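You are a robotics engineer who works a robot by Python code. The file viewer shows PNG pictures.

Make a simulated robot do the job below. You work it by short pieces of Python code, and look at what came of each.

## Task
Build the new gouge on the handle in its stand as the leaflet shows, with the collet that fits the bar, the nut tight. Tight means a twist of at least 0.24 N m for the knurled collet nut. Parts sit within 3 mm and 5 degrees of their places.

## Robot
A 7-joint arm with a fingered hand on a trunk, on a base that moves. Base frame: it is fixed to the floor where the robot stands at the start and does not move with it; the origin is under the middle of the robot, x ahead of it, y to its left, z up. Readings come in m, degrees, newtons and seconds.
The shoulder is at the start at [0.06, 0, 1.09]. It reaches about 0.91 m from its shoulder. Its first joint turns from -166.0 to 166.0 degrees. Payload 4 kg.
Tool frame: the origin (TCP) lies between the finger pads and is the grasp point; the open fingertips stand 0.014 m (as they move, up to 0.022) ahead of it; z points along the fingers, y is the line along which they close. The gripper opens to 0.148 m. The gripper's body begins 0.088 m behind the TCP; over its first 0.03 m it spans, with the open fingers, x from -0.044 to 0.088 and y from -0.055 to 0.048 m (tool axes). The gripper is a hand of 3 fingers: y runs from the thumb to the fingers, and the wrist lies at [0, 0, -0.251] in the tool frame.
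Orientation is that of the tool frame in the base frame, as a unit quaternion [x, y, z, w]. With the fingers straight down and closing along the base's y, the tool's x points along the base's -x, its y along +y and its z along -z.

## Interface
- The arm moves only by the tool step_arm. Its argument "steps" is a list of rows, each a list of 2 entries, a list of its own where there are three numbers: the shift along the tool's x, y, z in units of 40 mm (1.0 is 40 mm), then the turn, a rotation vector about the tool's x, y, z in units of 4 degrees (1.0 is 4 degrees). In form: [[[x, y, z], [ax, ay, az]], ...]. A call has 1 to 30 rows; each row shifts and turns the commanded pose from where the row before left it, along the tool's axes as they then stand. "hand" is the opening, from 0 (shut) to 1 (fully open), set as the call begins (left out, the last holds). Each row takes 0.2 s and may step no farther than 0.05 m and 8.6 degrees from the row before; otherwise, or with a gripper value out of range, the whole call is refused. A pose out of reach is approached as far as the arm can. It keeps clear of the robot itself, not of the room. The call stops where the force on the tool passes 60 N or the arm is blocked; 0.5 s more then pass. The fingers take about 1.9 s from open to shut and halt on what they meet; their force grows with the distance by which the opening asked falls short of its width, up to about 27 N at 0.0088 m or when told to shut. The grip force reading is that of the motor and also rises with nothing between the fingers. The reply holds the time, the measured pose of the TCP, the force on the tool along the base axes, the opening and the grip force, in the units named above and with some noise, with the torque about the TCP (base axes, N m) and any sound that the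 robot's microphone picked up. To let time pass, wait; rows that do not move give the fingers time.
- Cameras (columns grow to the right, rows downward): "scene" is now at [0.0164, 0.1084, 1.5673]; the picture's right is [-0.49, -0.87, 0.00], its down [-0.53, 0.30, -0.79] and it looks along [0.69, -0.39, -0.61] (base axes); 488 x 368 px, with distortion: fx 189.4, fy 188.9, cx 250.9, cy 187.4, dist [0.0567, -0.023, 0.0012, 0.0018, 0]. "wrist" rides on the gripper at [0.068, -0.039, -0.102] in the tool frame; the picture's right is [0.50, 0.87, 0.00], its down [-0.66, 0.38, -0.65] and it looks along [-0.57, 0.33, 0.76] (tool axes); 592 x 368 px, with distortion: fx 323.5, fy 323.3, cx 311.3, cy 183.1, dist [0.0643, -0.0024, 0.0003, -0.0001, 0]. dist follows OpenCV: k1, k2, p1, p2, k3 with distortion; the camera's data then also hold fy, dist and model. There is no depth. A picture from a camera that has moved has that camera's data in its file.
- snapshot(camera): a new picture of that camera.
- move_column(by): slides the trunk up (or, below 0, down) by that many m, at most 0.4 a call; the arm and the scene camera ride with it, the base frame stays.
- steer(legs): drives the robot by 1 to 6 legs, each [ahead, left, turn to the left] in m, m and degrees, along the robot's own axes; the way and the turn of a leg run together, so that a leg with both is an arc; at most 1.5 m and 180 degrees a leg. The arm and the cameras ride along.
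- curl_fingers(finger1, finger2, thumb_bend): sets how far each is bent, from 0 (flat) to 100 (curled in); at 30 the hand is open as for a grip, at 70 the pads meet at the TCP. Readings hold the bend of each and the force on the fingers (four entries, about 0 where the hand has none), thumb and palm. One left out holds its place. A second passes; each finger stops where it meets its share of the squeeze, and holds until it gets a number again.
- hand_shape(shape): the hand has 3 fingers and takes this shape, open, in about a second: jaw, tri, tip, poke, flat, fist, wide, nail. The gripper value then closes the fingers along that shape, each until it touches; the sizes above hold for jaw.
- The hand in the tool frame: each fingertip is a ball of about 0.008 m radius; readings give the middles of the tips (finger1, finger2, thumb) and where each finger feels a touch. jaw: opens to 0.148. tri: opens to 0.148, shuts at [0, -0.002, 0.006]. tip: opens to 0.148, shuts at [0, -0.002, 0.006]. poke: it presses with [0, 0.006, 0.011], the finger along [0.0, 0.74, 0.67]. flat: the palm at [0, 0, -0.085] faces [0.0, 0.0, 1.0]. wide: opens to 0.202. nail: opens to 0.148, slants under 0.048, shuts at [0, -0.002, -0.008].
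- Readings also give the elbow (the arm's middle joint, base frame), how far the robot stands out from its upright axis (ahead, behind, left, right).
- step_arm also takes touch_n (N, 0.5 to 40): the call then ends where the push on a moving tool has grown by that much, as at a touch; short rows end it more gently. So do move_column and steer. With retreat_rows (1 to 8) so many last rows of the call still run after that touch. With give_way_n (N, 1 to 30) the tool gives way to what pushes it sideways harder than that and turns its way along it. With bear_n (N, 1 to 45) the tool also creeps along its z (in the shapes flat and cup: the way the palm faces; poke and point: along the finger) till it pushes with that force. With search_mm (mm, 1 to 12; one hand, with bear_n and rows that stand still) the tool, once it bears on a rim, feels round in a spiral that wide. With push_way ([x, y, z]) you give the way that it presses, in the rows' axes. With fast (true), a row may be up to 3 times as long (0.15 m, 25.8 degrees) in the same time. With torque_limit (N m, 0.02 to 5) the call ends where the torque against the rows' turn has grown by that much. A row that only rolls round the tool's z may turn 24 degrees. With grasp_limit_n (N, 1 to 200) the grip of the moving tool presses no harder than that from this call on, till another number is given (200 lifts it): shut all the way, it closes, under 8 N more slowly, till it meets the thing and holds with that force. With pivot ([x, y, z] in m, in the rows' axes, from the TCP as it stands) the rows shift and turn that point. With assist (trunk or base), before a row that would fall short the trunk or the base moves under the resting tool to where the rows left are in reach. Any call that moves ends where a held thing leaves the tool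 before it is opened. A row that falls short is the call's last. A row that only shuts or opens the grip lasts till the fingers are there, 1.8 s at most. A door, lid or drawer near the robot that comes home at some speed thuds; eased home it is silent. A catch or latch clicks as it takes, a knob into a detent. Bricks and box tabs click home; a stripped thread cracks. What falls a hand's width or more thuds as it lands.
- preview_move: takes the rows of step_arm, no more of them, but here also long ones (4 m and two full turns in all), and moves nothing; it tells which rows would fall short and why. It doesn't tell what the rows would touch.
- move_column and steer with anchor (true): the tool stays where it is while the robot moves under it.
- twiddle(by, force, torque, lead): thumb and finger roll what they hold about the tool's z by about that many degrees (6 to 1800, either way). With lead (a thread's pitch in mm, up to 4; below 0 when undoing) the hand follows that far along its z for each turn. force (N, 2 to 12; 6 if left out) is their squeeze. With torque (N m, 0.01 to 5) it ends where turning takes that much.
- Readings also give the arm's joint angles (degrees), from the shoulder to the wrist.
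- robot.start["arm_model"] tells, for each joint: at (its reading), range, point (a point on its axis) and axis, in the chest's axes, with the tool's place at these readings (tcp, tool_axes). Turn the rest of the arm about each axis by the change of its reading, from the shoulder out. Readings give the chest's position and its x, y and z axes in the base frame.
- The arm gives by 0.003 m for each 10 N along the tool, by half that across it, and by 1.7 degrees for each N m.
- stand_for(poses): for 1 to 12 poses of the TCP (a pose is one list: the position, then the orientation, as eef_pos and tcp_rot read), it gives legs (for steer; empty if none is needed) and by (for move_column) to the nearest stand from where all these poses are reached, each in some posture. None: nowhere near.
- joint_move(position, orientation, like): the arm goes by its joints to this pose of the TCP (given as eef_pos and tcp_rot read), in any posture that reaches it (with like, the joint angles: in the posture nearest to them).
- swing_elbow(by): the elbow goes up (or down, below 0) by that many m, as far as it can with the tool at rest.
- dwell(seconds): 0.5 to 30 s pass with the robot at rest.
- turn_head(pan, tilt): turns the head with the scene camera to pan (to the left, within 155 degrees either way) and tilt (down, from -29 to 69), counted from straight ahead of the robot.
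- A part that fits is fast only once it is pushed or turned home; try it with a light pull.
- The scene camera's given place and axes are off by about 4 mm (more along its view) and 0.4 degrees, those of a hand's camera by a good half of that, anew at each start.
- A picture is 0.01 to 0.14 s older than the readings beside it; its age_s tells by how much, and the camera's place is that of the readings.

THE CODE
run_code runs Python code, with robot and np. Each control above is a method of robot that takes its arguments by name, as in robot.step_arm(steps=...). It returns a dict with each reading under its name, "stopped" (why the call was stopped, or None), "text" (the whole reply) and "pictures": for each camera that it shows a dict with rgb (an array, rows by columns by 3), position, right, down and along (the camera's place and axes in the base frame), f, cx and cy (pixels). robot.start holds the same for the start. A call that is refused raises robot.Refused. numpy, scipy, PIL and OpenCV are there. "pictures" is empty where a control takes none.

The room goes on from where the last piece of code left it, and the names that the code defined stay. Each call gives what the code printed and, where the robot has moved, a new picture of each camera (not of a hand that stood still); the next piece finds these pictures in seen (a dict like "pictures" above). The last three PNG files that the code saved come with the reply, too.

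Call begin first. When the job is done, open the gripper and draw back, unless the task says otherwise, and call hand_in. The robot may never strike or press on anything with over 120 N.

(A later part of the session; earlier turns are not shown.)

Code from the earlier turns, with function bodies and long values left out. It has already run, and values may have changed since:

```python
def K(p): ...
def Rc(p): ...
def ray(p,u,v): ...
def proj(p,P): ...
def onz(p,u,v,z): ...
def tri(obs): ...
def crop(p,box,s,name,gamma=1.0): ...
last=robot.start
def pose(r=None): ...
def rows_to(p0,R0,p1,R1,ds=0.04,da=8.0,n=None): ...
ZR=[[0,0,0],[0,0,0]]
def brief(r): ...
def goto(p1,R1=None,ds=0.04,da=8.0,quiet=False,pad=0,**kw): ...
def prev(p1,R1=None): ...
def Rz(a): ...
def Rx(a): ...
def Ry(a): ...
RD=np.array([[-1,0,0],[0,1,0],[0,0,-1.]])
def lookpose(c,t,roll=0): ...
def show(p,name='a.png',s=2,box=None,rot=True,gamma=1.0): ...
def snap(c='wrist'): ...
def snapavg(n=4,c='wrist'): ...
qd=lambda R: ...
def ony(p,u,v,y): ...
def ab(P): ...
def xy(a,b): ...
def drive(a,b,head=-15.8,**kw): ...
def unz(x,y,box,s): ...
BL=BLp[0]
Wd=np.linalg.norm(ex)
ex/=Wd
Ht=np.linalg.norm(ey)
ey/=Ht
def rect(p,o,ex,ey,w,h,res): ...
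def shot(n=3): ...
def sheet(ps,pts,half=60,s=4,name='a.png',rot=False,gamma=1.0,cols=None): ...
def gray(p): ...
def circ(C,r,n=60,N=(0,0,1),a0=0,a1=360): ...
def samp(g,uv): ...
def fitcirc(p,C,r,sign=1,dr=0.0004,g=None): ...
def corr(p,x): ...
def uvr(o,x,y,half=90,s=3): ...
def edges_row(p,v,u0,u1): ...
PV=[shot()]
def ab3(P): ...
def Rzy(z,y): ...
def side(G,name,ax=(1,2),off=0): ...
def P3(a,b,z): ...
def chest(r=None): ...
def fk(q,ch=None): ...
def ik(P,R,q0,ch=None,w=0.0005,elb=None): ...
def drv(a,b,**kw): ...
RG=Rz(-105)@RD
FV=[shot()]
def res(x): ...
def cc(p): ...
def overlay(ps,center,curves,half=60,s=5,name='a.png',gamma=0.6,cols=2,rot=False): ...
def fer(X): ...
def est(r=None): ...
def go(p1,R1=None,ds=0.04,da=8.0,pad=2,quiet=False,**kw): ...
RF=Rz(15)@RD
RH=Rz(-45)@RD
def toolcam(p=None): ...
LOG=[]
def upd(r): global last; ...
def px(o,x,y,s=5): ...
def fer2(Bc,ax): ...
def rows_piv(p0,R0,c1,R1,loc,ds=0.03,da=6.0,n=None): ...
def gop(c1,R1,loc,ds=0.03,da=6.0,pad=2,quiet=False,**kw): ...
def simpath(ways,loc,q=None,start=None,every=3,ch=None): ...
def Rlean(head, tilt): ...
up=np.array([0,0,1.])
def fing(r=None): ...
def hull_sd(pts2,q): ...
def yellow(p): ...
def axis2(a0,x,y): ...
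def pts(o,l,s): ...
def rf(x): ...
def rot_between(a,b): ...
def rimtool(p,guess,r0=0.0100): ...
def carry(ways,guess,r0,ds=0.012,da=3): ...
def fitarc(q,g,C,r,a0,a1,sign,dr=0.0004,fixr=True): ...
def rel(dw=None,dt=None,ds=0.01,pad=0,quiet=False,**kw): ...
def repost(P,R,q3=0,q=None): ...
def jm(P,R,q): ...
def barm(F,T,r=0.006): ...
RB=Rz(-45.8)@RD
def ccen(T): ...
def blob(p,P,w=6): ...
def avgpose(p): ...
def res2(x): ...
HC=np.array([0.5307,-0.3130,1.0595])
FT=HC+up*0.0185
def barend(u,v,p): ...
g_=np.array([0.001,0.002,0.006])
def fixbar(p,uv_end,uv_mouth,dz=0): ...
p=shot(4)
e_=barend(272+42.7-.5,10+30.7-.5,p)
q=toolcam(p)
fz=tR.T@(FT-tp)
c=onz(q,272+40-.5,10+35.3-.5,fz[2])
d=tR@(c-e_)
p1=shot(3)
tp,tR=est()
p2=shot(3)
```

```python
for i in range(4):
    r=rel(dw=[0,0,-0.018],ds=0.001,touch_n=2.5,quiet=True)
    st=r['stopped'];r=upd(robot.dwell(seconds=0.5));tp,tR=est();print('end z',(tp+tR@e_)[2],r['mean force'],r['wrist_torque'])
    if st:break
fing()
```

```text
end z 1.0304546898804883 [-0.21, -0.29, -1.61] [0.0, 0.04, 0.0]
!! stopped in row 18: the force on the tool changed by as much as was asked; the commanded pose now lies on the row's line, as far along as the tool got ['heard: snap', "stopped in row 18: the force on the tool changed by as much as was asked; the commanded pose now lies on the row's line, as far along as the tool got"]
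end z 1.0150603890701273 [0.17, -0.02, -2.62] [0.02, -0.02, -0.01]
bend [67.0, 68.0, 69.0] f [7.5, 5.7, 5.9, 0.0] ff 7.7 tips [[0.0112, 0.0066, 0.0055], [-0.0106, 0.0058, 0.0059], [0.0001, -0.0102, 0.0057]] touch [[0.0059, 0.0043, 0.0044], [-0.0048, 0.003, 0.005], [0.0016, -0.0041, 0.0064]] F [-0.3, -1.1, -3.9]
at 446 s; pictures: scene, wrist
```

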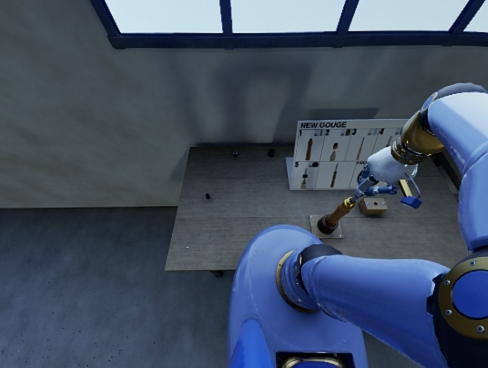

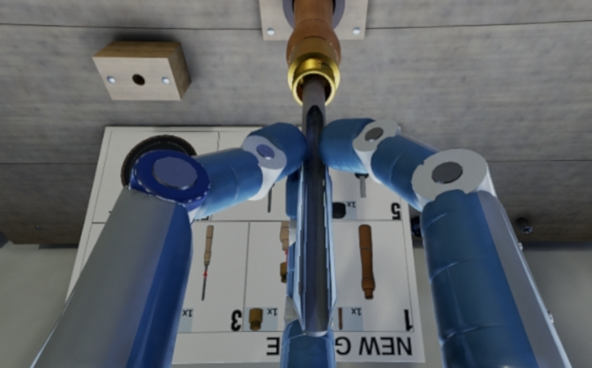

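```python
for i in range(5):
    r=rel(dw=[0,0,-0.001],ds=0.001,pad=3,quiet=True);tp,tR=est();print(round((tp+tR@e_)[2],4),r['mean force'])
    if r['mean force'][2]>3:break
r=rel(dw=[0,0,0.001],ds=0.001,pad=3,quiet=True);print(r['mean force'])
r=upd(robot.step_arm(steps=[ZR]*5,hand=0.25));fing()
r=rel(dw=[0,0,0.09],ds=0.015,pad=2)
r=go([HC[0],HC[1],1.235],RB,pad=3);U=[shot()]
r=go([HC[0],HC[1],1.235],Rz(-135.8)@RD,pad=3);U.append(shot());print(r['joint angles'])
BTz=1.014+0.198
overlay([cc(p) for p in U],[HC[0],HC[1],1.15],barm(FT,np.array([HC[0],HC[1],BTz]))+[circ(FT,0.01)],half=75,s=4,rot=True)
```

```text
1.0134 [-0.31, 0.36, -2.01]
1.0131 [-0.08, -0.04, 0.49]
1.0129 [-0.07, 0.37, 2.93]
1.0133 [-0.25, 0.43, 5.63]
[0.28, -0.08, 1.82]
bend [60.0, 60.0, 60.0] f [0.0, 0.0, 0.0, 0.0] ff 0.0 tips [[0.0227, 0.014, 0.0064], [-0.0228, 0.0127, 0.0059], [-0.0003, -0.0265, 0.0062]] touch None F [-0.2, 0.3, -0.6]
t 454.4 pos [ 0.5305 -0.3169  1.237 ] z [ 0.016 -0.004 -1.   ] y [0.72  0.694 0.008] F [-0.3, -0.7, 0.2] T [0.02, -0.04, 0.02] open 0.0379 ff 0.1 [0.1, 0.1, 0.0, 0.0, 0.1, 0.0] stop None
t 455.3 pos [ 0.5322 -0.3121  1.2335] z [ 0.001  0.002 -1.   ] y [0.712 0.702 0.002] F [0.2, 0.1, -0.3] T [-0.02, 0.02, -0.02] open 0.038 ff 0.0 [0.0, 0.0, 0.1, 0.1, 0.0, 0.0] stop None
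t 458.4 pos [ 0.5295 -0.313   1.2376] z [ 0.002  0.001 -1.   ] y [ 0.695 -0.719  0.001] F [0.8, -0.1, -0.6] T [-0.03, 0.02, -0.01] open 0.038 ff 0.0 [0.0, 0.0, 0.0, 0.0, 0.0, 0.0] stop None
[30.2, -18.7, -4.8, 115.1, -1.3, 83.5, -4.6]
at 458 s; pictures: scene, wrist, a.png
```

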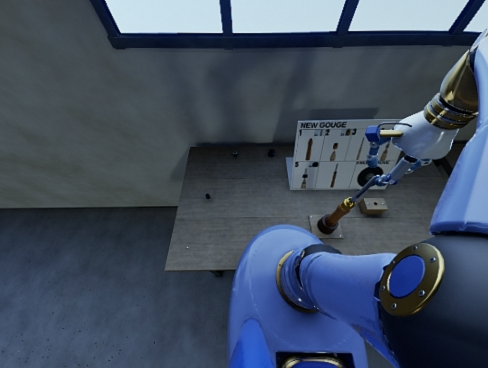

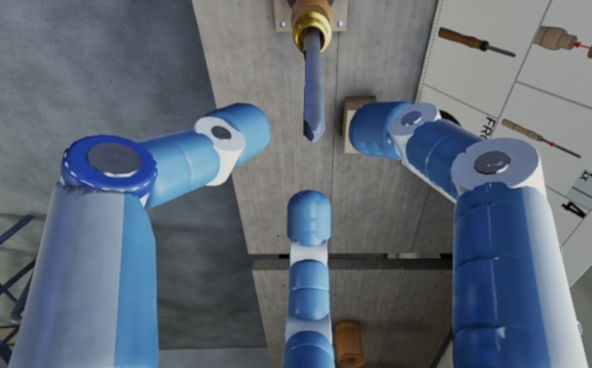

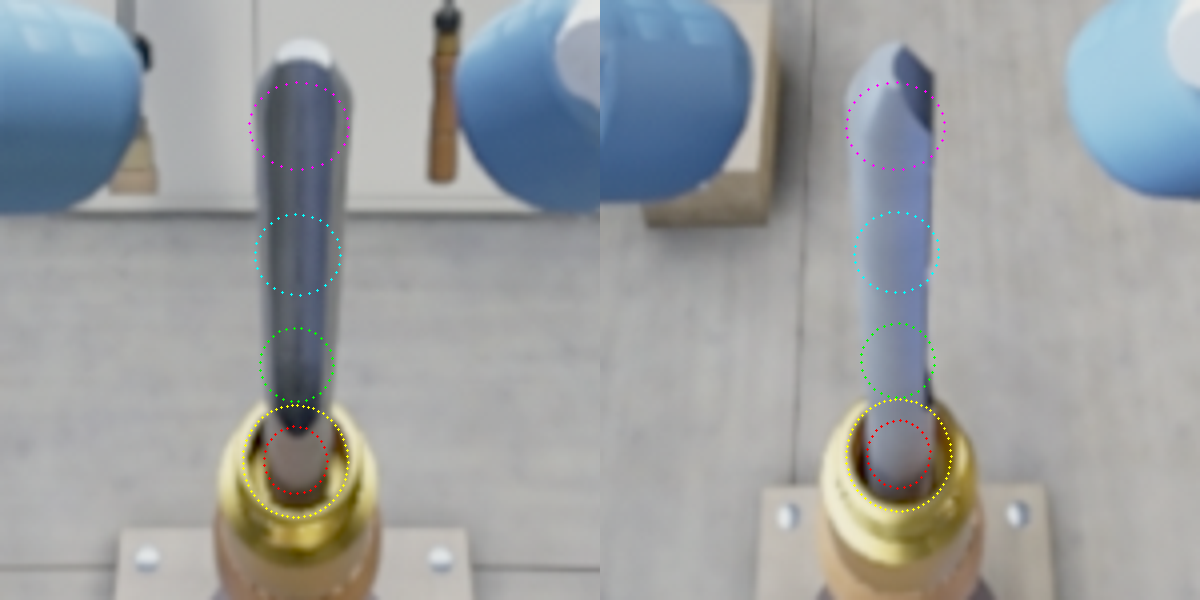

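```python
def segd(p0,p1,Q):
    d=p1-p0;t=np.clip((Q-p0)@d/(d@d),0,1);return np.linalg.norm(Q-(p0+t[:,None]*d),axis=1).min()
BARPTS=np.array([[HC[0],HC[1],z] for z in np.arange(0.86,1.216,0.01)])
LEAF=np.array([BL+ex*u+ey*v for u in np.arange(0,Wd+.001,Wd/20) for v in np.arange(0,Ht+.001,Ht/15)])
def clear(q=None,ch=None):
    q=last['joint angles'] if q is None else q;p,R,pts=fk(q,ch)
    segs=[(pts[1],pts[3],0.065),(pts[3],pts[5],0.055),(pts[5],p-R[:,2]*0.14,0.045)]
    return dict(bar=round(min(segd(a,b,BARPTS)-r-0.006 for a,b,r in segs),3),leaf=round(min(segd(a,b,LEAF)-r for a,b,r in segs),3))
r=go([HC[0],HC[1],1.27],None,quiet=True)
Pq=P3(0.27,0.33,1.25);r=go(Pq,RG,quiet=True);print(r['joint angles'],clear())
Pq=P3(0.33,0.25,1.08);r=go(Pq,RG,quiet=True);print(r['joint angles'],clear())
K3=np.array([0.9965,-0.050,0.864])
K3=tri([(cc(FV[1]),261,193.5),(cc(PV[2]),254,141.5)]);print(K3);K3=K3[0]
r=go(P3(0.46,0.235,0.95),RG,quiet=True,hand=0.25)
r=go(K3+up*0.03,RG,pad=3);print(r['joint angles'],clear());U=[shot()]
r=go(P3(0.46,0.235,0.93),RG,quiet=True)
r=go(P3(0.46,0.235,0.93),RF,quiet=True);print(r['joint angles'],clear())
r=go(K3+up*0.03,RF,pad=3);print(r['joint angles'],clear());U.append(shot())
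def col(T,h=0.024): return [circ(T,0.0065),circ(T,0.0085),circ(T-up*h,0.0075)]
overlay([cc(p) for p in U]+[cc(PV[2])],K3-up*0.01,col(K3),half=35,s=7,cols=3)
```

```text
[9.0, -4.6, 29.9, 99.2, 2.5, 84.8, 19.9] {'bar': np.float64(0.182), 'leaf': np.float64(0.34)}
[-0.5, 20.5, 36.2, 104.4, -14.0, 59.8, 40.9] {'bar': np.float64(0.155), 'leaf': np.float64(0.254)}
(array([ 0.9963, -0.0481,  0.863 ]), array([0.0003, 0.0003]))
t 466.1 pos [ 0.9957 -0.0483  0.8959] z [-0.002 -0.001 -1.   ] y [ 0.966 -0.258 -0.001] F [-0.3, -0.3, -0.3] T [-0.01, 0.03, 0.01] open 0.038 ff 0.1 [0.1, 0.1, 0.0, 0.0, 0.0, 0.1] stop None
[-11.3, 67.1, 24.7, 53.1, -25.2, 64.0, 32.1] {'bar': np.float64(0.123), 'leaf': np.float64(0.157)}
[4.5, 59.1, 50.1, 80.8, -47.7, 62.5, -66.8] {'bar': np.float64(0.087), 'leaf': np.float64(0.172)}
t 472.0 pos [ 0.9982 -0.0487  0.8934] z [ 0.004  0.001 -1.   ] y [-0.26   0.966 -0.001] F [0.2, -0.6, 0.1] T [0.02, 0.02, 0.0] open 0.038 ff 0.1 [0.0, 0.1, 0.0, 0.1, 0.0, 0.0] stop None
[-3.0, 73.2, 48.5, 52.5, -49.5, 70.5, -79.1] {'bar': np.float64(0.104), 'leaf': np.float64(0.134)}
at 472 s; pictures: scene, wrist, a.png
```

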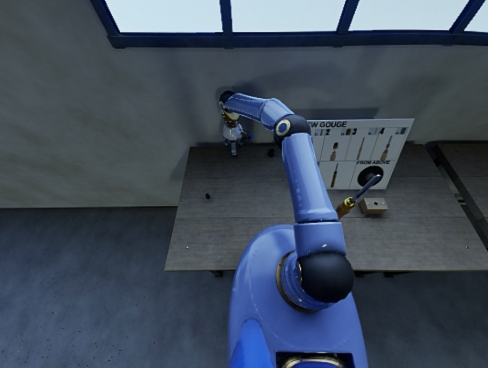

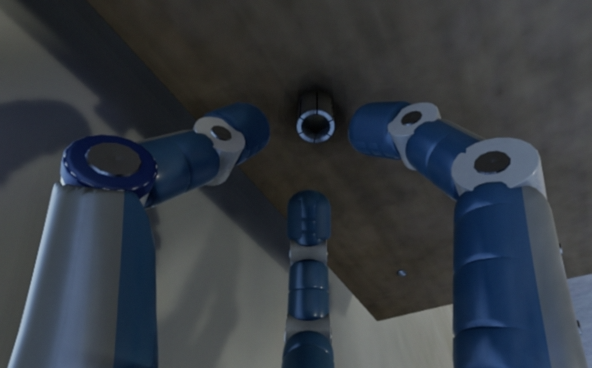

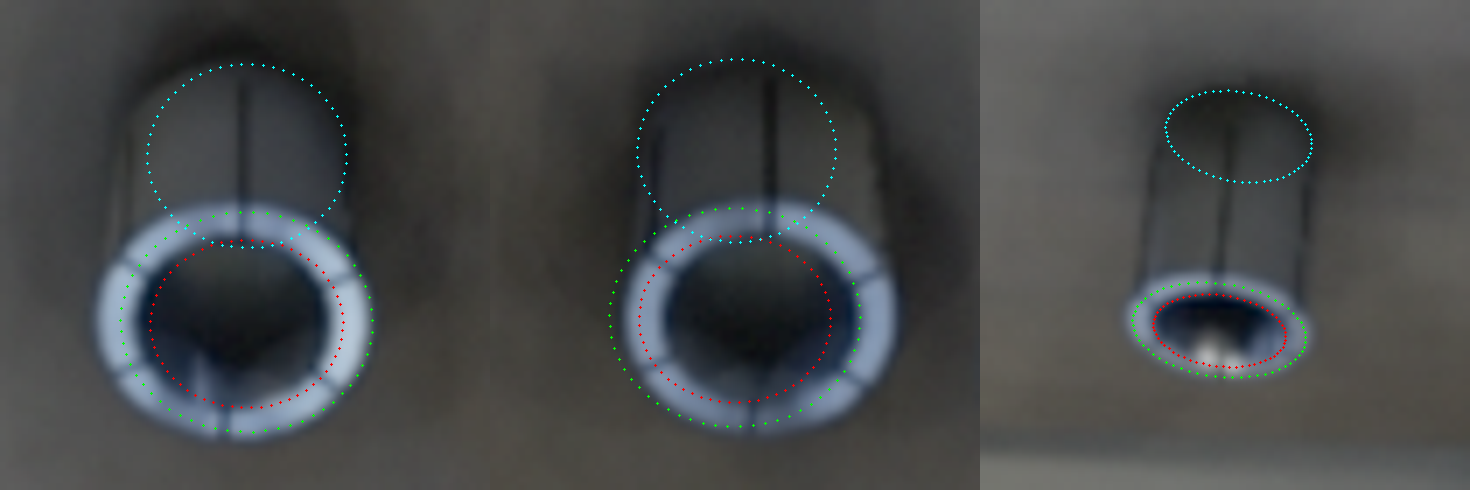

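```python
o2=[]
for p in U:
    c,r_,f=fitcirc(cc(avgpose(p)),K3,0.0066);c2,r2,f2=fitcirc(cc(avgpose(p)),c,0.0092,sign=-1);print(c,r_,c2,r2);o2.append((cc(avgpose(p)),*proj(cc(avgpose(p)),(c+c2)/2)))
X,e=tri(o2+[(cc(PV[2]),254,141.5)]);print(X,e,tri(o2));K3=X
def center_on(P,R,zt,r0,sign=1,tol=0.0005,n=3):
    # visual centring: rim at world height P[2] onto the tool axis
    for i in range(n):
        p=shot(2);tp,tR=est();g=tR.T@(P-tp);c,r_,f=fitcirc(toolcam(p),g,r0,sign=sign);print('rim in tool',c,round(r_,5),'by pose',g)
        if np.linalg.norm(c[:2])<tol:break
        rel(dt=[c[0],c[1],0],pad=4,quiet=True)
    return c
r=go([K3[0],K3[1],K3[2]-0.002+0.012],RF,ds=0.01,pad=3)
tp,tR=est();r=rel(dw=[0,0,(K3[2]-0.002)-tp[2]],ds=0.004,pad=3)
c=center_on(K3,RF,0,0.0066,tol=0.0007)
```

```text
[ 0.9955 -0.0482  0.863 ] 0.006866855404428185 [ 0.9956 -0.0482  0.863 ] 0.00902831985623949
[ 0.9951 -0.0473  0.863 ] 0.0068036064512852264 [ 0.9952 -0.0472  0.863 ] 0.008944038276488998
[ 0.9952 -0.0476  0.8636] [0.0004 0.0003 0.0001] (array([ 0.9951, -0.0476,  0.8638]), array([0.0003, 0.0003]))
t 473.3 pos [ 0.996  -0.0475  0.8735] z [-0.003 -0.004 -1.   ] y [-0.262  0.965 -0.003] F [-0.7, -0.1, 0.8] T [0.0, 0.0, -0.01] open 0.038 ff 0.0 [0.0, 0.0, 0.0, 0.0, 0.1, 0.0] stop None
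t 474.6 pos [ 0.9967 -0.0466  0.862 ] z [-0.003 -0.004 -1.   ] y [-0.262  0.965 -0.003] F [-0.4, -0.3, 0.0] T [-0.01, -0.03, 0.03] open 0.038 ff 0.1 [0.0, 0.0, 0.0, 0.1, 0.0, 0.1] stop None
rim in tool [ 0.0011 -0.0005 -0.0027] 0.0067 by pose [ 0.0007  0.     -0.0027]
rim in tool [-0.0009  0.0003 -0.0019] 0.00681 by pose [-0.0007 -0.0004 -0.0019]
rim in tool [-0.0009  0.0003 -0.0019] 0.00682 by pose [-0.0007 -0.0004 -0.0019]
at 478 s; pictures: scene, wrist
```

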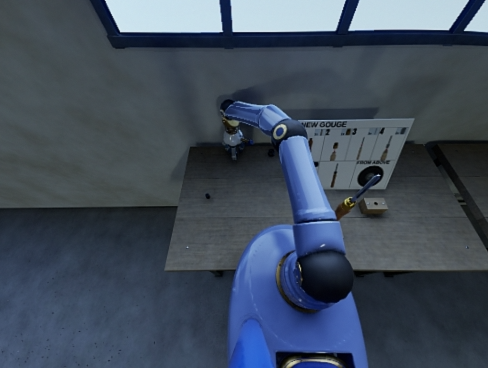

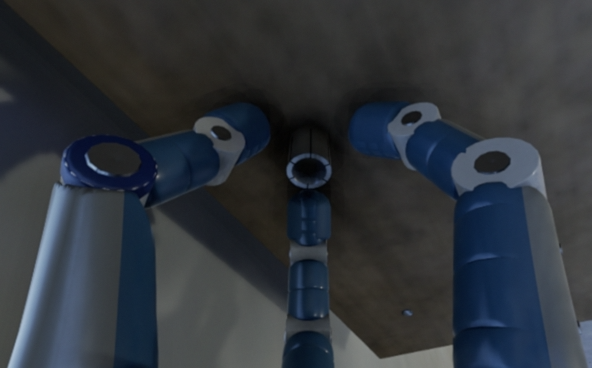

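```python
r=upd(robot.step_arm(steps=[ZR]*14,hand=0,grasp_limit_n=5));fing()
r=upd(robot.dwell(seconds=1.5));fing()
tp,tR=est();ZC=tp[2]-K3[2];print('top in tool z',ZC)
g0=np.array([0,0,ZC]);ims=[shot(2)];print(rimtool(ims[-1],g0,0.0068))
r=rel(dw=[0,0,0.012],ds=0.004,pad=3);fing();ims.append(shot(2));print(rimtool(ims[-1],g0,0.0068))
r=go(P3(0.46,0.25,0.875),RF,ds=0.01,pad=2);fing();ims.append(shot(2));print(rimtool(ims[-1],g0,0.0068))
r=go(P3(0.42,0.26,0.875),RH,ds=0.01,da=3,pad=2);fing();ims.append(shot(2));print(rimtool(ims[-1],g0,0.0068));print(r['joint angles'],clear())
sheet(ims,[(310,155)]*4,half=45,s=5,gamma=0.55)
```

```text
bend [66.0, 66.0, 67.0] f [4.2, 4.1, 4.2, 0.0] ff 5.1 tips [[0.0135, 0.0084, 0.0062], [-0.0133, 0.0078, 0.0064], [0.0004, -0.013, 0.0058]] touch [[0.0078, 0.0054, 0.0059], [-0.0075, 0.0053, 0.0056], [0.0014, -0.0065, 0.0059]] F [0.3, -0.3, -0.4]
bend [66.0, 66.0, 67.0] f [4.8, 4.3, 4.1, 0.0] ff 4.7 tips [[0.0135, 0.0084, 0.0062], [-0.0133, 0.0078, 0.0064], [0.0004, -0.013, 0.0058]] touch [[0.0079, 0.0044, 0.0066], [-0.0084, 0.0049, 0.0059], [0.001, -0.0073, 0.006]] F [0.2, -0.4, 0.2]
top in tool z -0.0020174455929014012
(array([ 0.0003,  0.002 , -0.002 ]), np.float64(0.006746345579540676), np.float64(-5.15137508709733))
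t 484.6 pos [ 0.9961 -0.0455  0.8737] z [-0.003 -0.004 -1.   ] y [-0.262  0.965 -0.003] F [0.2, -0.8, 0.2] T [-0.01, 0.02, -0.03] open 0.0138 ff 4.8 [4.6, 4.4, 0.1, 0.1, 4.3, 0.0] stop None
bend [66.0, 66.0, 67.0] f [4.6, 4.4, 4.3, 0.0] ff 4.8 tips [[0.0136, 0.0076, 0.0049], [-0.0133, 0.0078, 0.0064], [0.0004, -0.013, 0.0058]] touch [[0.0084, 0.0048, 0.0058], [-0.008, 0.0045, 0.0056], [0.0009, -0.0067, 0.006]] F [0.2, -0.8, 0.2]
(array([ 0.0001,  0.0018, -0.002 ]), np.float64(0.006793722019684462), np.float64(-5.420923355475156))
t 486.9 pos [ 0.9162 -0.0428  0.8754] z [-0.003  0.008 -1.   ] y [-0.258  0.966  0.008] F [0.5, -0.7, -0.5] T [0.01, -0.02, 0.01] open 0.0138 ff 5.1 [4.7, 4.4, 0.0, 0.0, 4.3, 0.0] stop None
bend [66.0, 66.0, 67.0] f [4.7, 4.4, 4.3, 0.0] ff 5.1 tips [[0.0136, 0.0076, 0.0049], [-0.0133, 0.0078, 0.0064], [0.0004, -0.013, 0.0058]] touch [[0.0078, 0.0051, 0.0062], [-0.008, 0.0049, 0.0062], [0.0002, -0.0064, 0.0061]] F [0.5, -0.7, -0.5]
(array([-0.0001,  0.0018, -0.002 ]), np.float64(0.006830161860932096), np.float64(-7.242685609973494))
t 491.5 pos [ 0.8753 -0.0415  0.8751] z [ 0.003 -0.003 -1.   ] y [ 0.707  0.707 -0.   ] F [0.4, -0.3, -0.4] T [0.01, -0.01, -0.01] open 0.0139 ff 5.5 [4.6, 3.8, 0.0, 0.0, 3.9, 0.0] stop None
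bend [66.0, 66.0, 67.0] f [4.6, 3.8, 3.9, 0.0] ff 5.5 tips [[0.0132, 0.0077, 0.0059], [-0.0124, 0.0085, 0.0049], [0.0004, -0.013, 0.0058]] touch [[0.0084, 0.0049, 0.006], [-0.0082, 0.0047, 0.0053], [0.0009, -0.0074, 0.006]] F [0.4, -0.3, -0.4]
(array([ 0.0003,  0.0016, -0.002 ]), np.float64(0.006918883489894407), np.float64(-9.369742995252832))
[0.7, 53.7, 35.7, 94.0, -41.1, 46.0, -7.3] {'bar': np.float64(0.101), 'leaf': np.float64(0.164)}
origin 265 110
origin 265 110
origin 265 110
origin 265 110
at 492 s; pictures: scene, wrist, a.png
```

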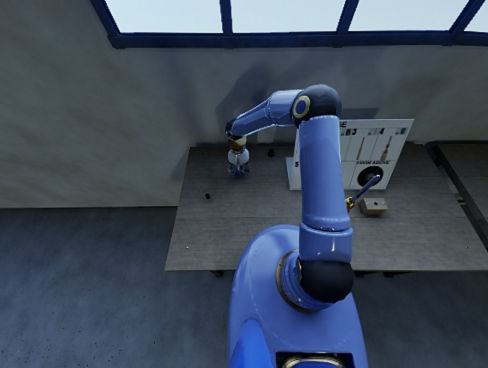

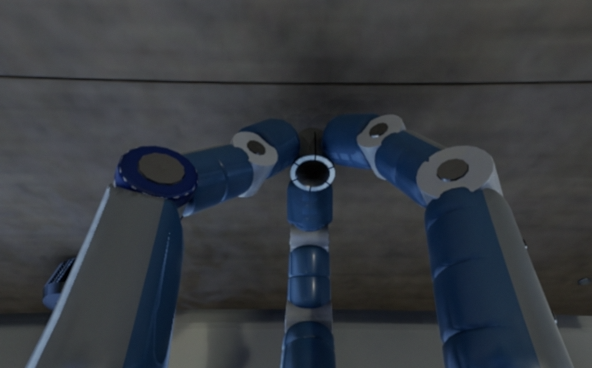

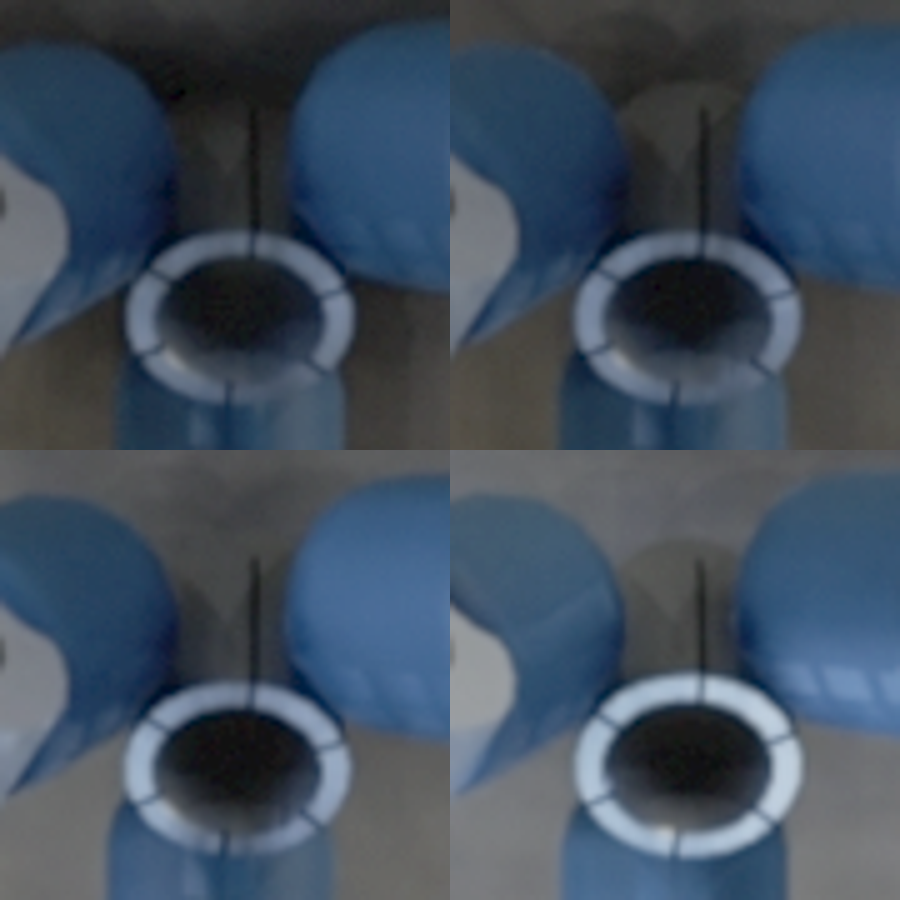

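```python
r=upd(robot.swing_elbow(by=0.06));print(r['joint angles'],clear());fing()
def carry(ways,guess,r0,ds=0.012,da=3):
    for Pq,Rq in ways:
        r=go(Pq,Rq,ds=ds,da=da,quiet=True,pad=1);c,r_,f=rimtool(shot(2),guess,r0)
        print(ab3(r['eef_pos']).round(3),'rim',(c*1000).round(1),round(r_*1000,2),'f',[r['finger forces'][i] for i in(0,1,4)],r['joint angles'],clear())
        if r['stopped'] or np.linalg.norm(c[:2]-guess[:2])>0.003 or clear()['bar']<0.05: print('HALT');return False
    return True
gC=np.array([0.0002,0.0017,ZC])
ok=carry([(P3(0.34,0.31,0.92),RH),(P3(0.30,0.36,1.04),RH),(P3(0.27,0.40,1.16),RH),(P3(0.24,0.44,1.26),RH),(P3(0.20,0.53,1.275),RH),([HC[0],HC[1],1.275],RH)],gC,0.0068)
```

```text
[-17.5, 48.2, 9.5, 93.7, -11.9, 39.1, -27.7] {'bar': np.float64(0.141), 'leaf': np.float64(0.18)}
bend [66.0, 67.0, 67.0] f [4.7, 3.8, 3.8, 0.1] ff 4.7 tips [[0.0137, 0.0063, 0.0055], [-0.0124, 0.0085, 0.0049], [0.0004, -0.013, 0.0058]] touch [[0.0089, 0.0053, 0.0054], [-0.0078, 0.0046, 0.0052], [0.0011, -0.0073, 0.0058]] F [0.0, -0.1, -0.7]
[0.339 0.31  0.921] rim [-0.4  1.6 -2. ] 6.85 f [4.6, 3.4, 4.2] [-12.6, 31.7, 11.3, 116.7, -10.8, 32.5, -29.5] {'bar': np.float64(0.147), 'leaf': np.float64(0.158)}
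[0.301 0.361 1.039] rim [-0.5  1.6 -2. ] 6.87 f [4.1, 3.7, 4.0] [-3.3, 10.1, 14.6, 122.9, -3.2, 47.4, -41.0] {'bar': np.float64(0.167), 'leaf': np.float64(0.183)}
[0.27  0.398 1.16 ] rim [-0.5  1.7 -2. ] 6.85 f [3.9, 3.7, 3.8] [0.5, -6.1, 11.7, 117.4, 1.1, 68.4, -50.6] {'bar': np.float64(0.182), 'leaf': np.float64(0.253)}
[0.241 0.439 1.26 ] rim [ 0.   1.9 -2. ] 6.83 f [3.5, 3.7, 3.6] [2.8, -13.5, 6.0, 106.7, 1.8, 86.8, -58.5] {'bar': np.float64(0.183), 'leaf': np.float64(0.335)}
[0.199 0.53  1.276] rim [-0.2  2.2 -2. ] 6.86 f [4.0, 3.9, 3.4] [7.2, -18.7, -5.6, 108.1, -2.0, 90.7, -73.4] {'bar': np.float64(0.175), 'leaf': np.float64(0.371)}
[0.163 0.613 1.275] rim [-0.1  2.7 -2. ] 6.84 f [4.3, 3.7, 4.2] [10.6, -19.3, -17.7, 108.0, -5.9, 90.6, -88.3] {'bar': np.float64(0.153), 'leaf': np.float64(0.395)}
at 507 s; pictures: scene, wrist
```

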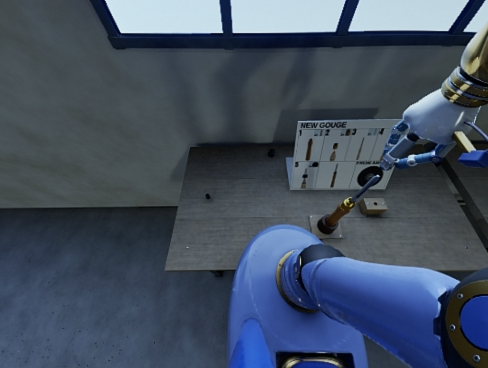

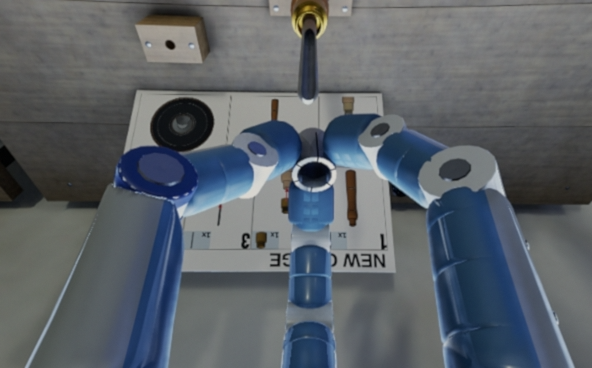

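```python
p=shot(4);q=toolcam(p);tp,tR=est();fing()
TIP=np.array([HC[0],HC[1],1.213]);tz=tR.T@(TIP-tp);print(tz,tR[:,2])
ct,rt,f=fitcirc(q,gC,0.0068);print(ct)
T=np.array([l['touch'] for l in LOG[-2:] if l.get('touch') and all(t is not None for t in l['touch'])]).mean(0);print(ccen(T))
overlay([q],(311,135),[circ(ct,0.009),circ(ct+[0,0,0.019],0.009),circ(ct+[0,0,0.0225],0.0078),circ(tz+[0,0,0.012],0.006),circ(tz,0.002)],half=62,s=8,gamma=0.7)
```

```text
bend [66.0, 66.0, 67.0] f [4.3, 3.7, 4.2, 0.1] ff 5.3 tips [[0.0142, 0.0084, 0.0064], [-0.0127, 0.0084, 0.0047], [0.0001, -0.0123, 0.0049]] touch [[0.0075, 0.0047, 0.0048], [-0.0076, 0.0054, 0.0053], [0.0009, -0.0065, 0.0048]] F [-0.2, -0.5, -0.3]
[ 0.0001 -0.0005  0.0615] [-0.004  -0.0004 -1.    ]
[-0.0001  0.0027 -0.002 ]
(array([0.   , 0.002]), np.float64(0.00815883129119784))
at 507 s; pictures: a.png
```

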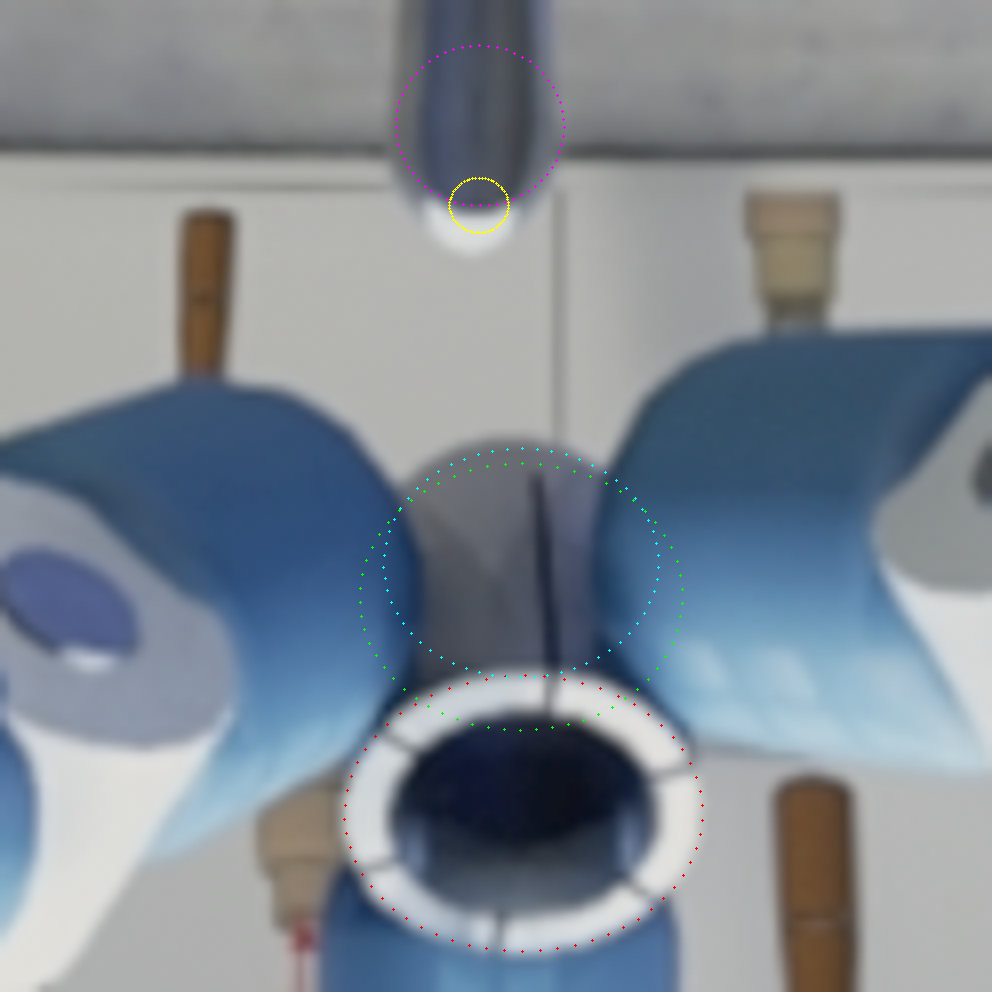

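```python
r=rel(dt=[-0.0002,-0.0029,0],dw=[0,0,-0.030],ds=0.006,pad=4)
p=shot(4);q=toolcam(p);tp,tR=est();tz=tR.T@(TIP-tp);ct,rt,f=fitcirc(q,gC,0.0068);print(tz,ct)
overlay([q],(311,140),[circ(ct,0.009),circ(ct+[0,0,0.019],0.009),circ(ct+[0,0,0.0225],0.0078),circ(tz+[0,0,0.012],0.006),circ(tz,0.002)],half=62,s=8,gamma=0.7)
```

```text
t 509.5 pos [ 0.5304 -0.314   1.2447] z [ 0.003 -0.003 -1.   ] y [ 0.707  0.707 -0.   ] F [0.7, 0.1, 0.1] T [-0.01, 0.02, -0.02] open 0.0136 ff 5.6 [4.3, 3.9, 0.0, 0.1, 4.2, 0.0] stop None
[0.0001 0.0014 0.0317] [-0.0005  0.0023 -0.002 ]
at 510 s; pictures: scene, wrist, a.png
```

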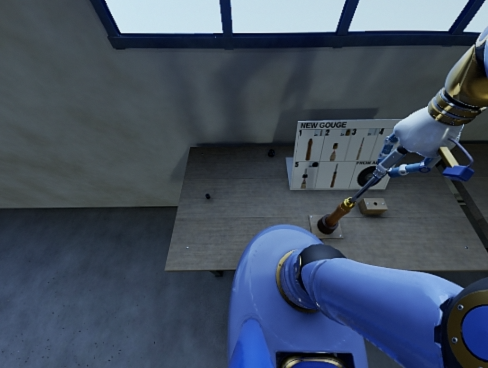

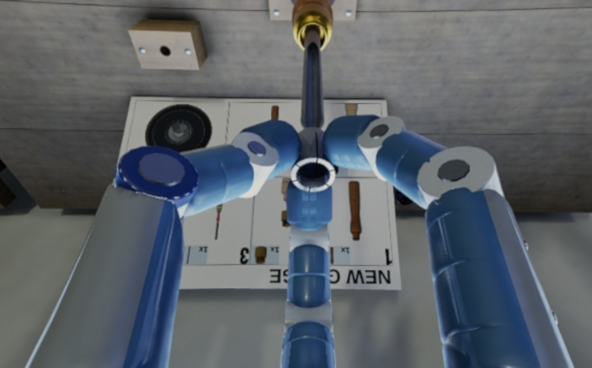

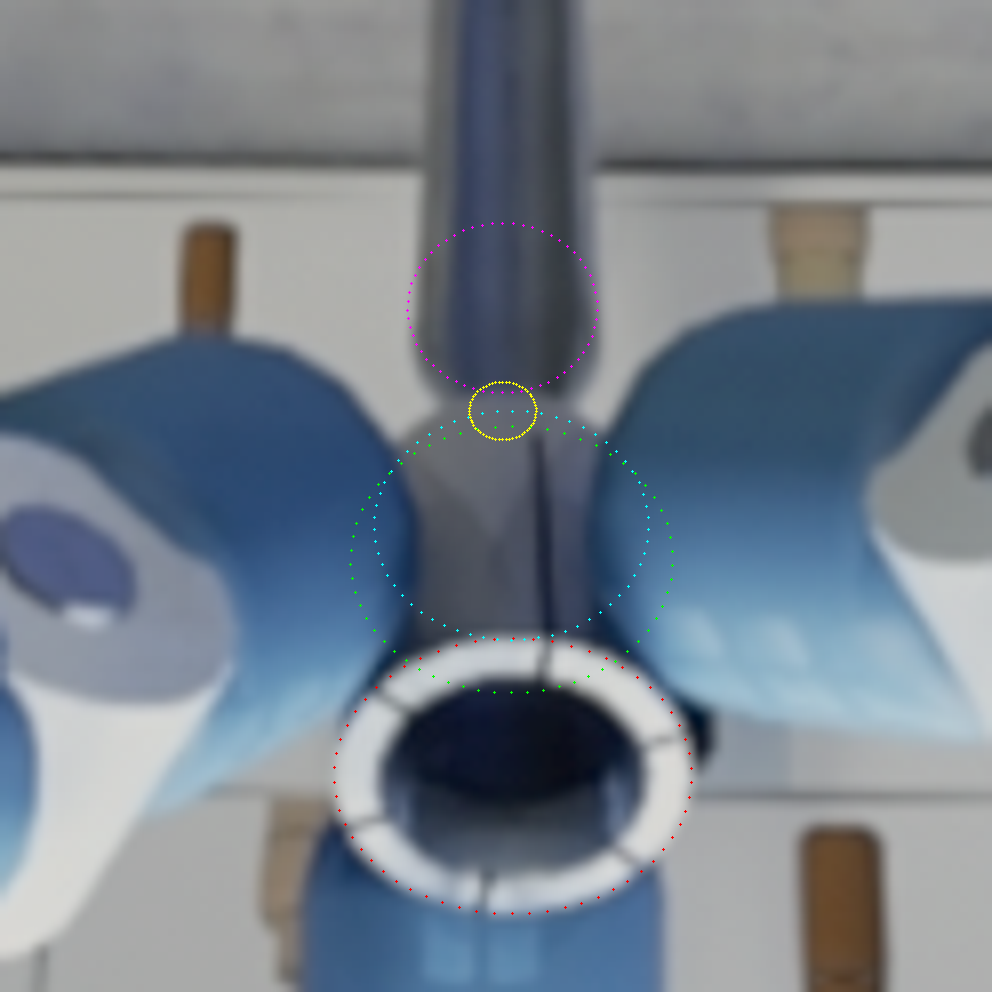

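```python
r=rel(dw=[0,0,-0.006],ds=0.003,quiet=True)
r=rel(dw=[0,0,-0.028],ds=0.001,touch_n=2.2);fing()
r=upd(robot.dwell(seconds=0.5));print(r['mean force'])
p=shot(4);q=toolcam(p);tp,tR=est();tz=tR.T@(TIP-tp);ct,rt,f=fitcirc(q,gC,0.0068);print(tz,ct)
crop(p,(249,78,373,202),7,'a.png',0.7)
```

```text
t 516.2 pos [ 0.5302 -0.3145  1.2118] z [ 0.003 -0.003 -1.   ] y [ 0.707  0.707 -0.   ] F [0.1, -0.4, -0.6] T [0.0, 0.0, 0.0] open 0.0137 ff 5.4 [4.5, 4.3, 0.0, 0.0, 4.2, 0.0] stop None
bend [66.0, 66.0, 67.0] f [4.5, 4.3, 4.2, 0.0] ff 5.4 tips [[0.0126, 0.0078, 0.0055], [-0.0128, 0.0083, 0.0053], [-0.0002, -0.013, 0.0044]] touch [[0.0085, 0.0048, 0.0059], [-0.0087, 0.0043, 0.0052], [0.0008, -0.0065, 0.0055]] F [0.1, -0.4, -0.6]
[-0.15, -0.04, -0.54]
[ 0.0006  0.002  -0.0013] [ 0.      0.0016 -0.002 ]
at 517 s; pictures: scene, wrist, a.png
```

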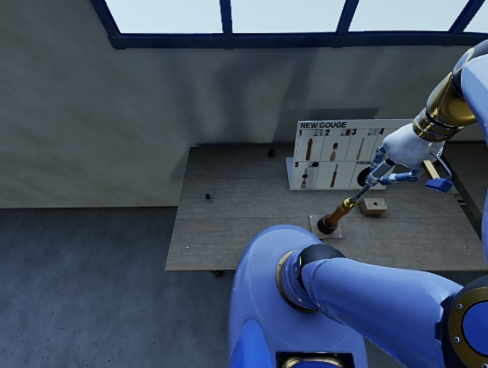

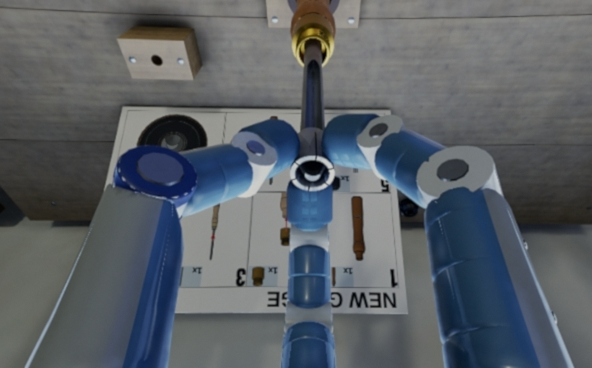

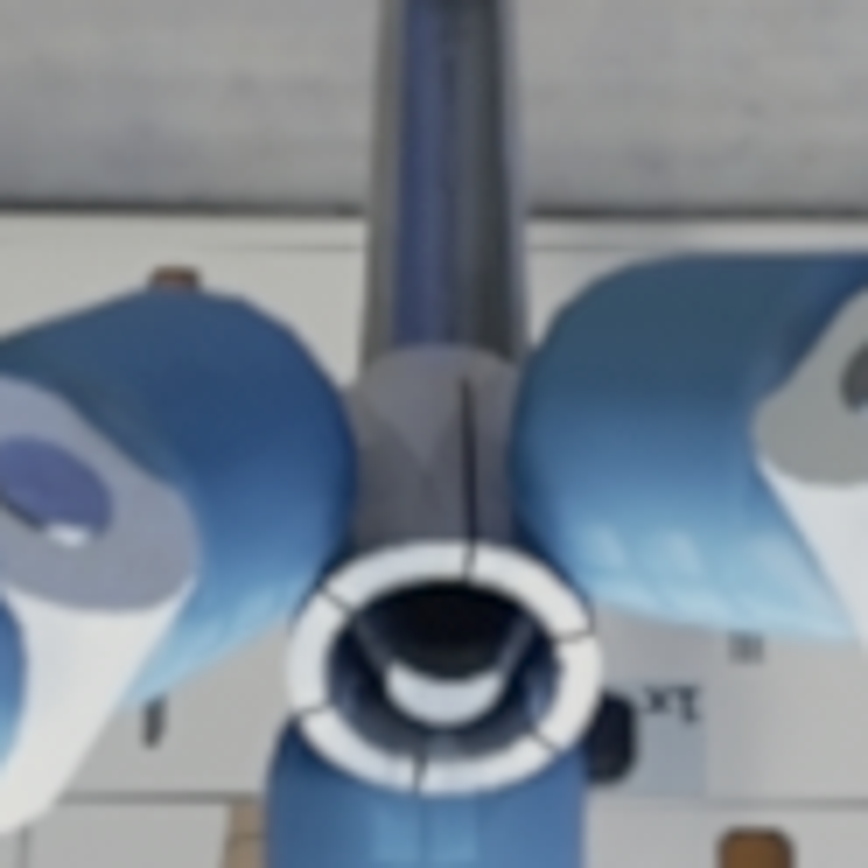

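```python
for i in range(3):
    tp,tR=est();dz=max(1.133-tp[2],-0.028)
    r=rel(dw=[0,0,dz],ds=0.002,touch_n=2.5,quiet=True);st=r['stopped']
    r=upd(robot.dwell(seconds=0.5));print(est()[0],r['mean force'],r['finger forces'])
    if st:break
p=shot(3)
```

```text
[ 0.5296 -0.3144  1.1816] [0.08, 0.12, -0.18] [4.2, 3.9, 0.0, 0.1, 4.1, 0.0]
[ 0.5286 -0.3145  1.1553] [0.05, 0.14, -0.17] [4.0, 4.2, 0.0, 0.0, 3.8, 0.0]
[ 0.5299 -0.3147  1.1318] [0.39, -0.17, -0.2] [3.8, 3.6, 0.0, 0.0, 4.0, 0.0]
at 527 s; pictures: scene, wrist
```

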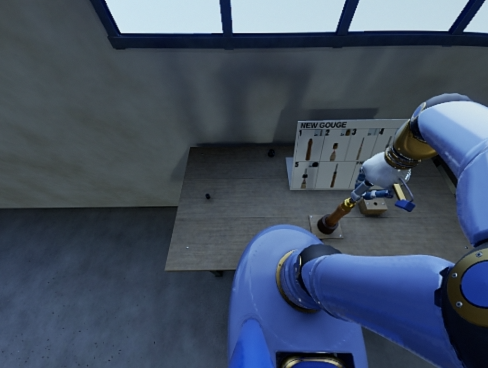

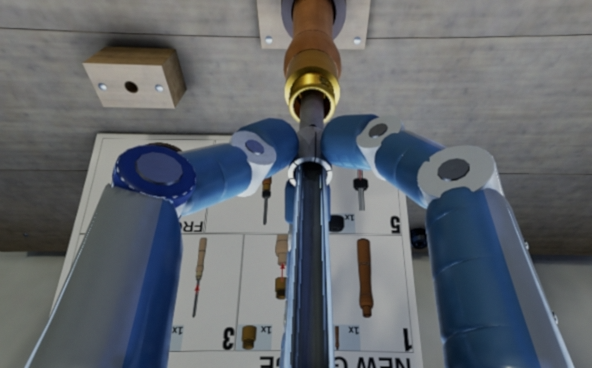

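```python
r=upd(robot.step_arm(steps=[ZR]*6,hand=0.16));fing()
r=upd(robot.dwell(seconds=1))
p=shot(4);crop(p,(262,50,362,150),8,'a.png',0.7)
```

```text
bend [64.0, 64.0, 64.0] f [0.1, 0.1, 0.1, 0.0] ff 0.1 tips [[0.0174, 0.0093, 0.006], [-0.0172, 0.0089, 0.0055], [0.001, -0.0195, 0.0057]] touch None F [-0.2, -0.6, 0.2]
at 531 s; pictures: scene, wrist, a.png
```

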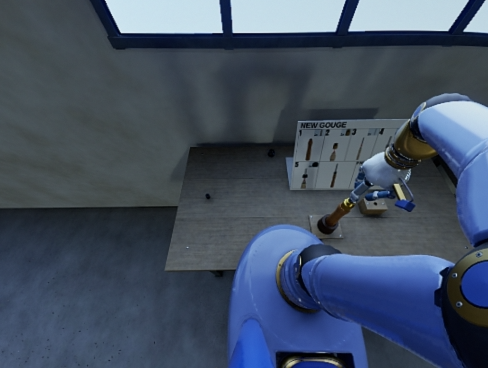

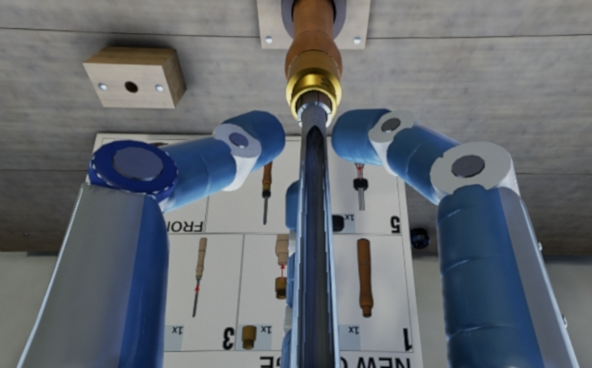

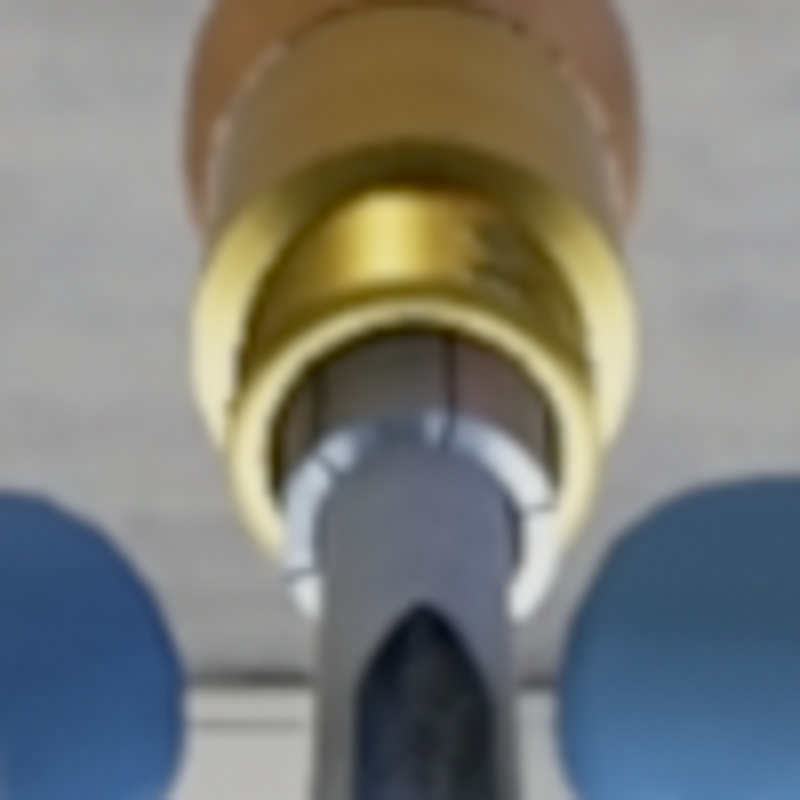

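```python
r=upd(robot.step_arm(steps=[ZR]*4,hand=0.35))
r=rel(dw=[0,0,0.125],ds=0.02,pad=1)
def Rside(lean,tilt=38): return Rlean(lean+180,-tilt)   # hand leans toward heading 'lean', thumb underneath
AXP=np.array([HC[0],HC[1],0])
def udir(h): return np.array([np.cos(np.radians(h)),np.sin(np.radians(h)),0])
LOCC=np.array([0,0.008,0.006]);LOCN=np.array([0,0.0135,0.006])
for lean in(100,70,40,10,-20,-50,-80,-110,-140):
    R=Rside(lean);P=AXP+up*1.085-R@LOCN
    q=repost(P,R);p_,R_,pts_=fk(q);print(lean,q.round(0),round(np.linalg.norm(p_-P),4),clear(q),ab3(pts_[3]).round(2))
```

```text
t 533.8 pos [ 0.5309 -0.3125  1.2577] z [ 0.003 -0.003 -1.   ] y [ 0.707  0.707 -0.   ] F [-0.1, -0.5, 0.8] T [0.04, 0.01, -0.01] open 0.0521 ff 0.2 [0.1, 0.1, 0.0, 0.1, 0.1, 0.1] stop None
100 [114. -84.  51. 147.  58.  74. -22.] 0.0345 {'bar': np.float64(0.032), 'leaf': np.float64(0.282)} [0.12 0.17 1.21]
70 [100. -75.  64. 147.  42.  57.  29.] 0.0042 {'bar': np.float64(0.05), 'leaf': np.float64(0.262)} [0.05 0.15 1.26]
40 [  1.   3.  -1. 135. -34.  69. 142.] 0.0 {'bar': np.float64(0.05), 'leaf': np.float64(0.224)} [0.01 0.46 1.49]
10 [  7.  12.  -6. 122. -22.  78. 152.] 0.0 {'bar': np.float64(0.05), 'leaf': np.float64(0.183)} [0.06 0.48 1.48]
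-20 [ 16.  18.  -9. 113. -10.  85. 163.] 0.0 {'bar': np.float64(0.05), 'leaf': np.float64(0.173)} [0.09 0.51 1.46]
-50 [ 17.  22. -22. 110.   4.  88. 172.] 0.0 {'bar': np.float64(0.05), 'leaf': np.float64(0.193)} [0.1  0.52 1.46]
-80 [  55.   19.    9.  112.    8.   86. -165.] 0.0 {'bar': np.float64(0.05), 'leaf': np.float64(0.237)} [0.05 0.58 1.46]
-110 [  65.   13.    6.  120.   20.   79. -154.] 0.0 {'bar': np.float64(0.05), 'leaf': np.float64(0.282)} [0.01 0.56 1.48]
-140 [  71.    4.    2.  132.   32.   71. -144.] 0.0 {'bar': np.float64(0.05), 'leaf': np.float64(0.325)} [-0.02  0.52  1.49]
at 534 s; pictures: scene, wrist
```

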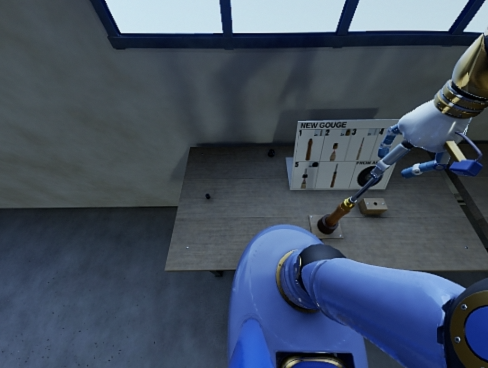

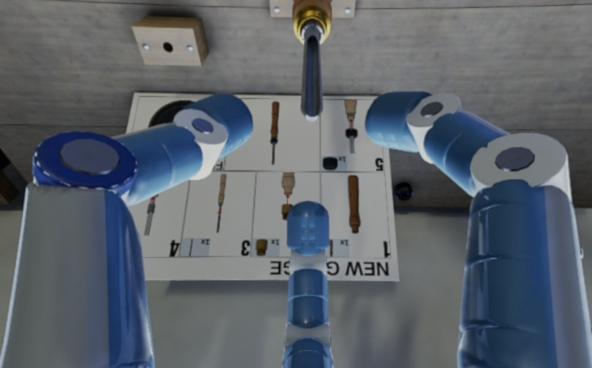

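```python
GL=np.array([-0.866,-0.5,0]);TILT=42
def Rs(lean,tilt=None): return Rside(lean,TILT if tilt is None else tilt)@Rz(-120)
LOCC=GL*0.0075+[0,0,0.006];LOCN=GL*0.0135+[0,0,0.006]
for lean in(70,55,40,10,-20,-50,-80,-110,-140,-155,-170):
    R=Rs(lean);P=AXP+up*1.085-R@LOCN
    q=repost(P,R);p_,R_,pts_=fk(q);print(lean,q.round(0),round(np.linalg.norm(p_-P),4),clear(q),ab3(pts_[3]).round(2),ab3(pts_[5]).round(2))
print(last['joint angles'])
```

```text
70 [ 98. -76.  67. 147.  40.  55. -86.] 0.0059 {'bar': np.float64(0.058), 'leaf': np.float64(0.256)} [0.04 0.15 1.25] [0.19 0.43 1.27]
55 [ -5.  -1.   0. 142. -42.  66.  21.] 0.0 {'bar': np.float64(0.057), 'leaf': np.float64(0.239)} [-0.01  0.46  1.49] [0.22 0.44 1.27]
40 [ -1.   5.  -1. 134. -36.  71.  25.] 0.0 {'bar': np.float64(0.057), 'leaf': np.float64(0.213)} [0.03 0.46 1.49] [0.27 0.46 1.27]
10 [  9.  15.  -3. 121. -24.  81.  34.] 0.0 {'bar': np.float64(0.057), 'leaf': np.float64(0.166)} [0.08 0.48 1.47] [0.33 0.53 1.27]
-20 [ 20.  21.  -3. 111. -12.  88.  45.] 0.0 {'bar': np.float64(0.057), 'leaf': np.float64(0.155)} [0.1  0.52 1.46] [0.34 0.63 1.27]
-50 [ 32.  23.  -4. 108.  -0.  91.  58.] 0.0 {'bar': np.float64(0.057), 'leaf': np.float64(0.177)} [0.1  0.55 1.45] [0.31 0.72 1.27]
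-80 [ 45.  22.  -3. 110.  11.  89.  71.] 0.0 {'bar': np.float64(0.057), 'leaf': np.float64(0.231)} [0.07 0.58 1.46] [0.24 0.78 1.27]
-110 [ 58.  16.  -2. 119.  22.  83.  83.] 0.0 {'bar': np.float64(0.057), 'leaf': np.float64(0.279)} [0.03 0.57 1.47] [0.15 0.8  1.27]
-140 [ 70.   7.  -1. 132.  34.  73.  93.] 0.0 {'bar': np.float64(0.057), 'leaf': np.float64(0.325)} [-0.01  0.54  1.49] [0.06 0.76 1.27]
-155 [ 76.   1.  -0. 139.  40.  68.  98.] 0.0 {'bar': np.float64(0.057), 'leaf': np.float64(0.343)} [-0.03  0.5   1.49] [0.03 0.73 1.27]
-170 [ 81.  -6.   1. 147.  46.  63. 103.] 0.0 {'bar': np.float64(0.057), 'leaf': np.float64(0.357)} [-0.04  0.46  1.5 ] [-0.    0.69  1.27]
[9.9, -20.1, -18.9, 111.4, -6.3, 87.3, -88.3]
at 534 s; pictures: none, as the robot has not moved
```

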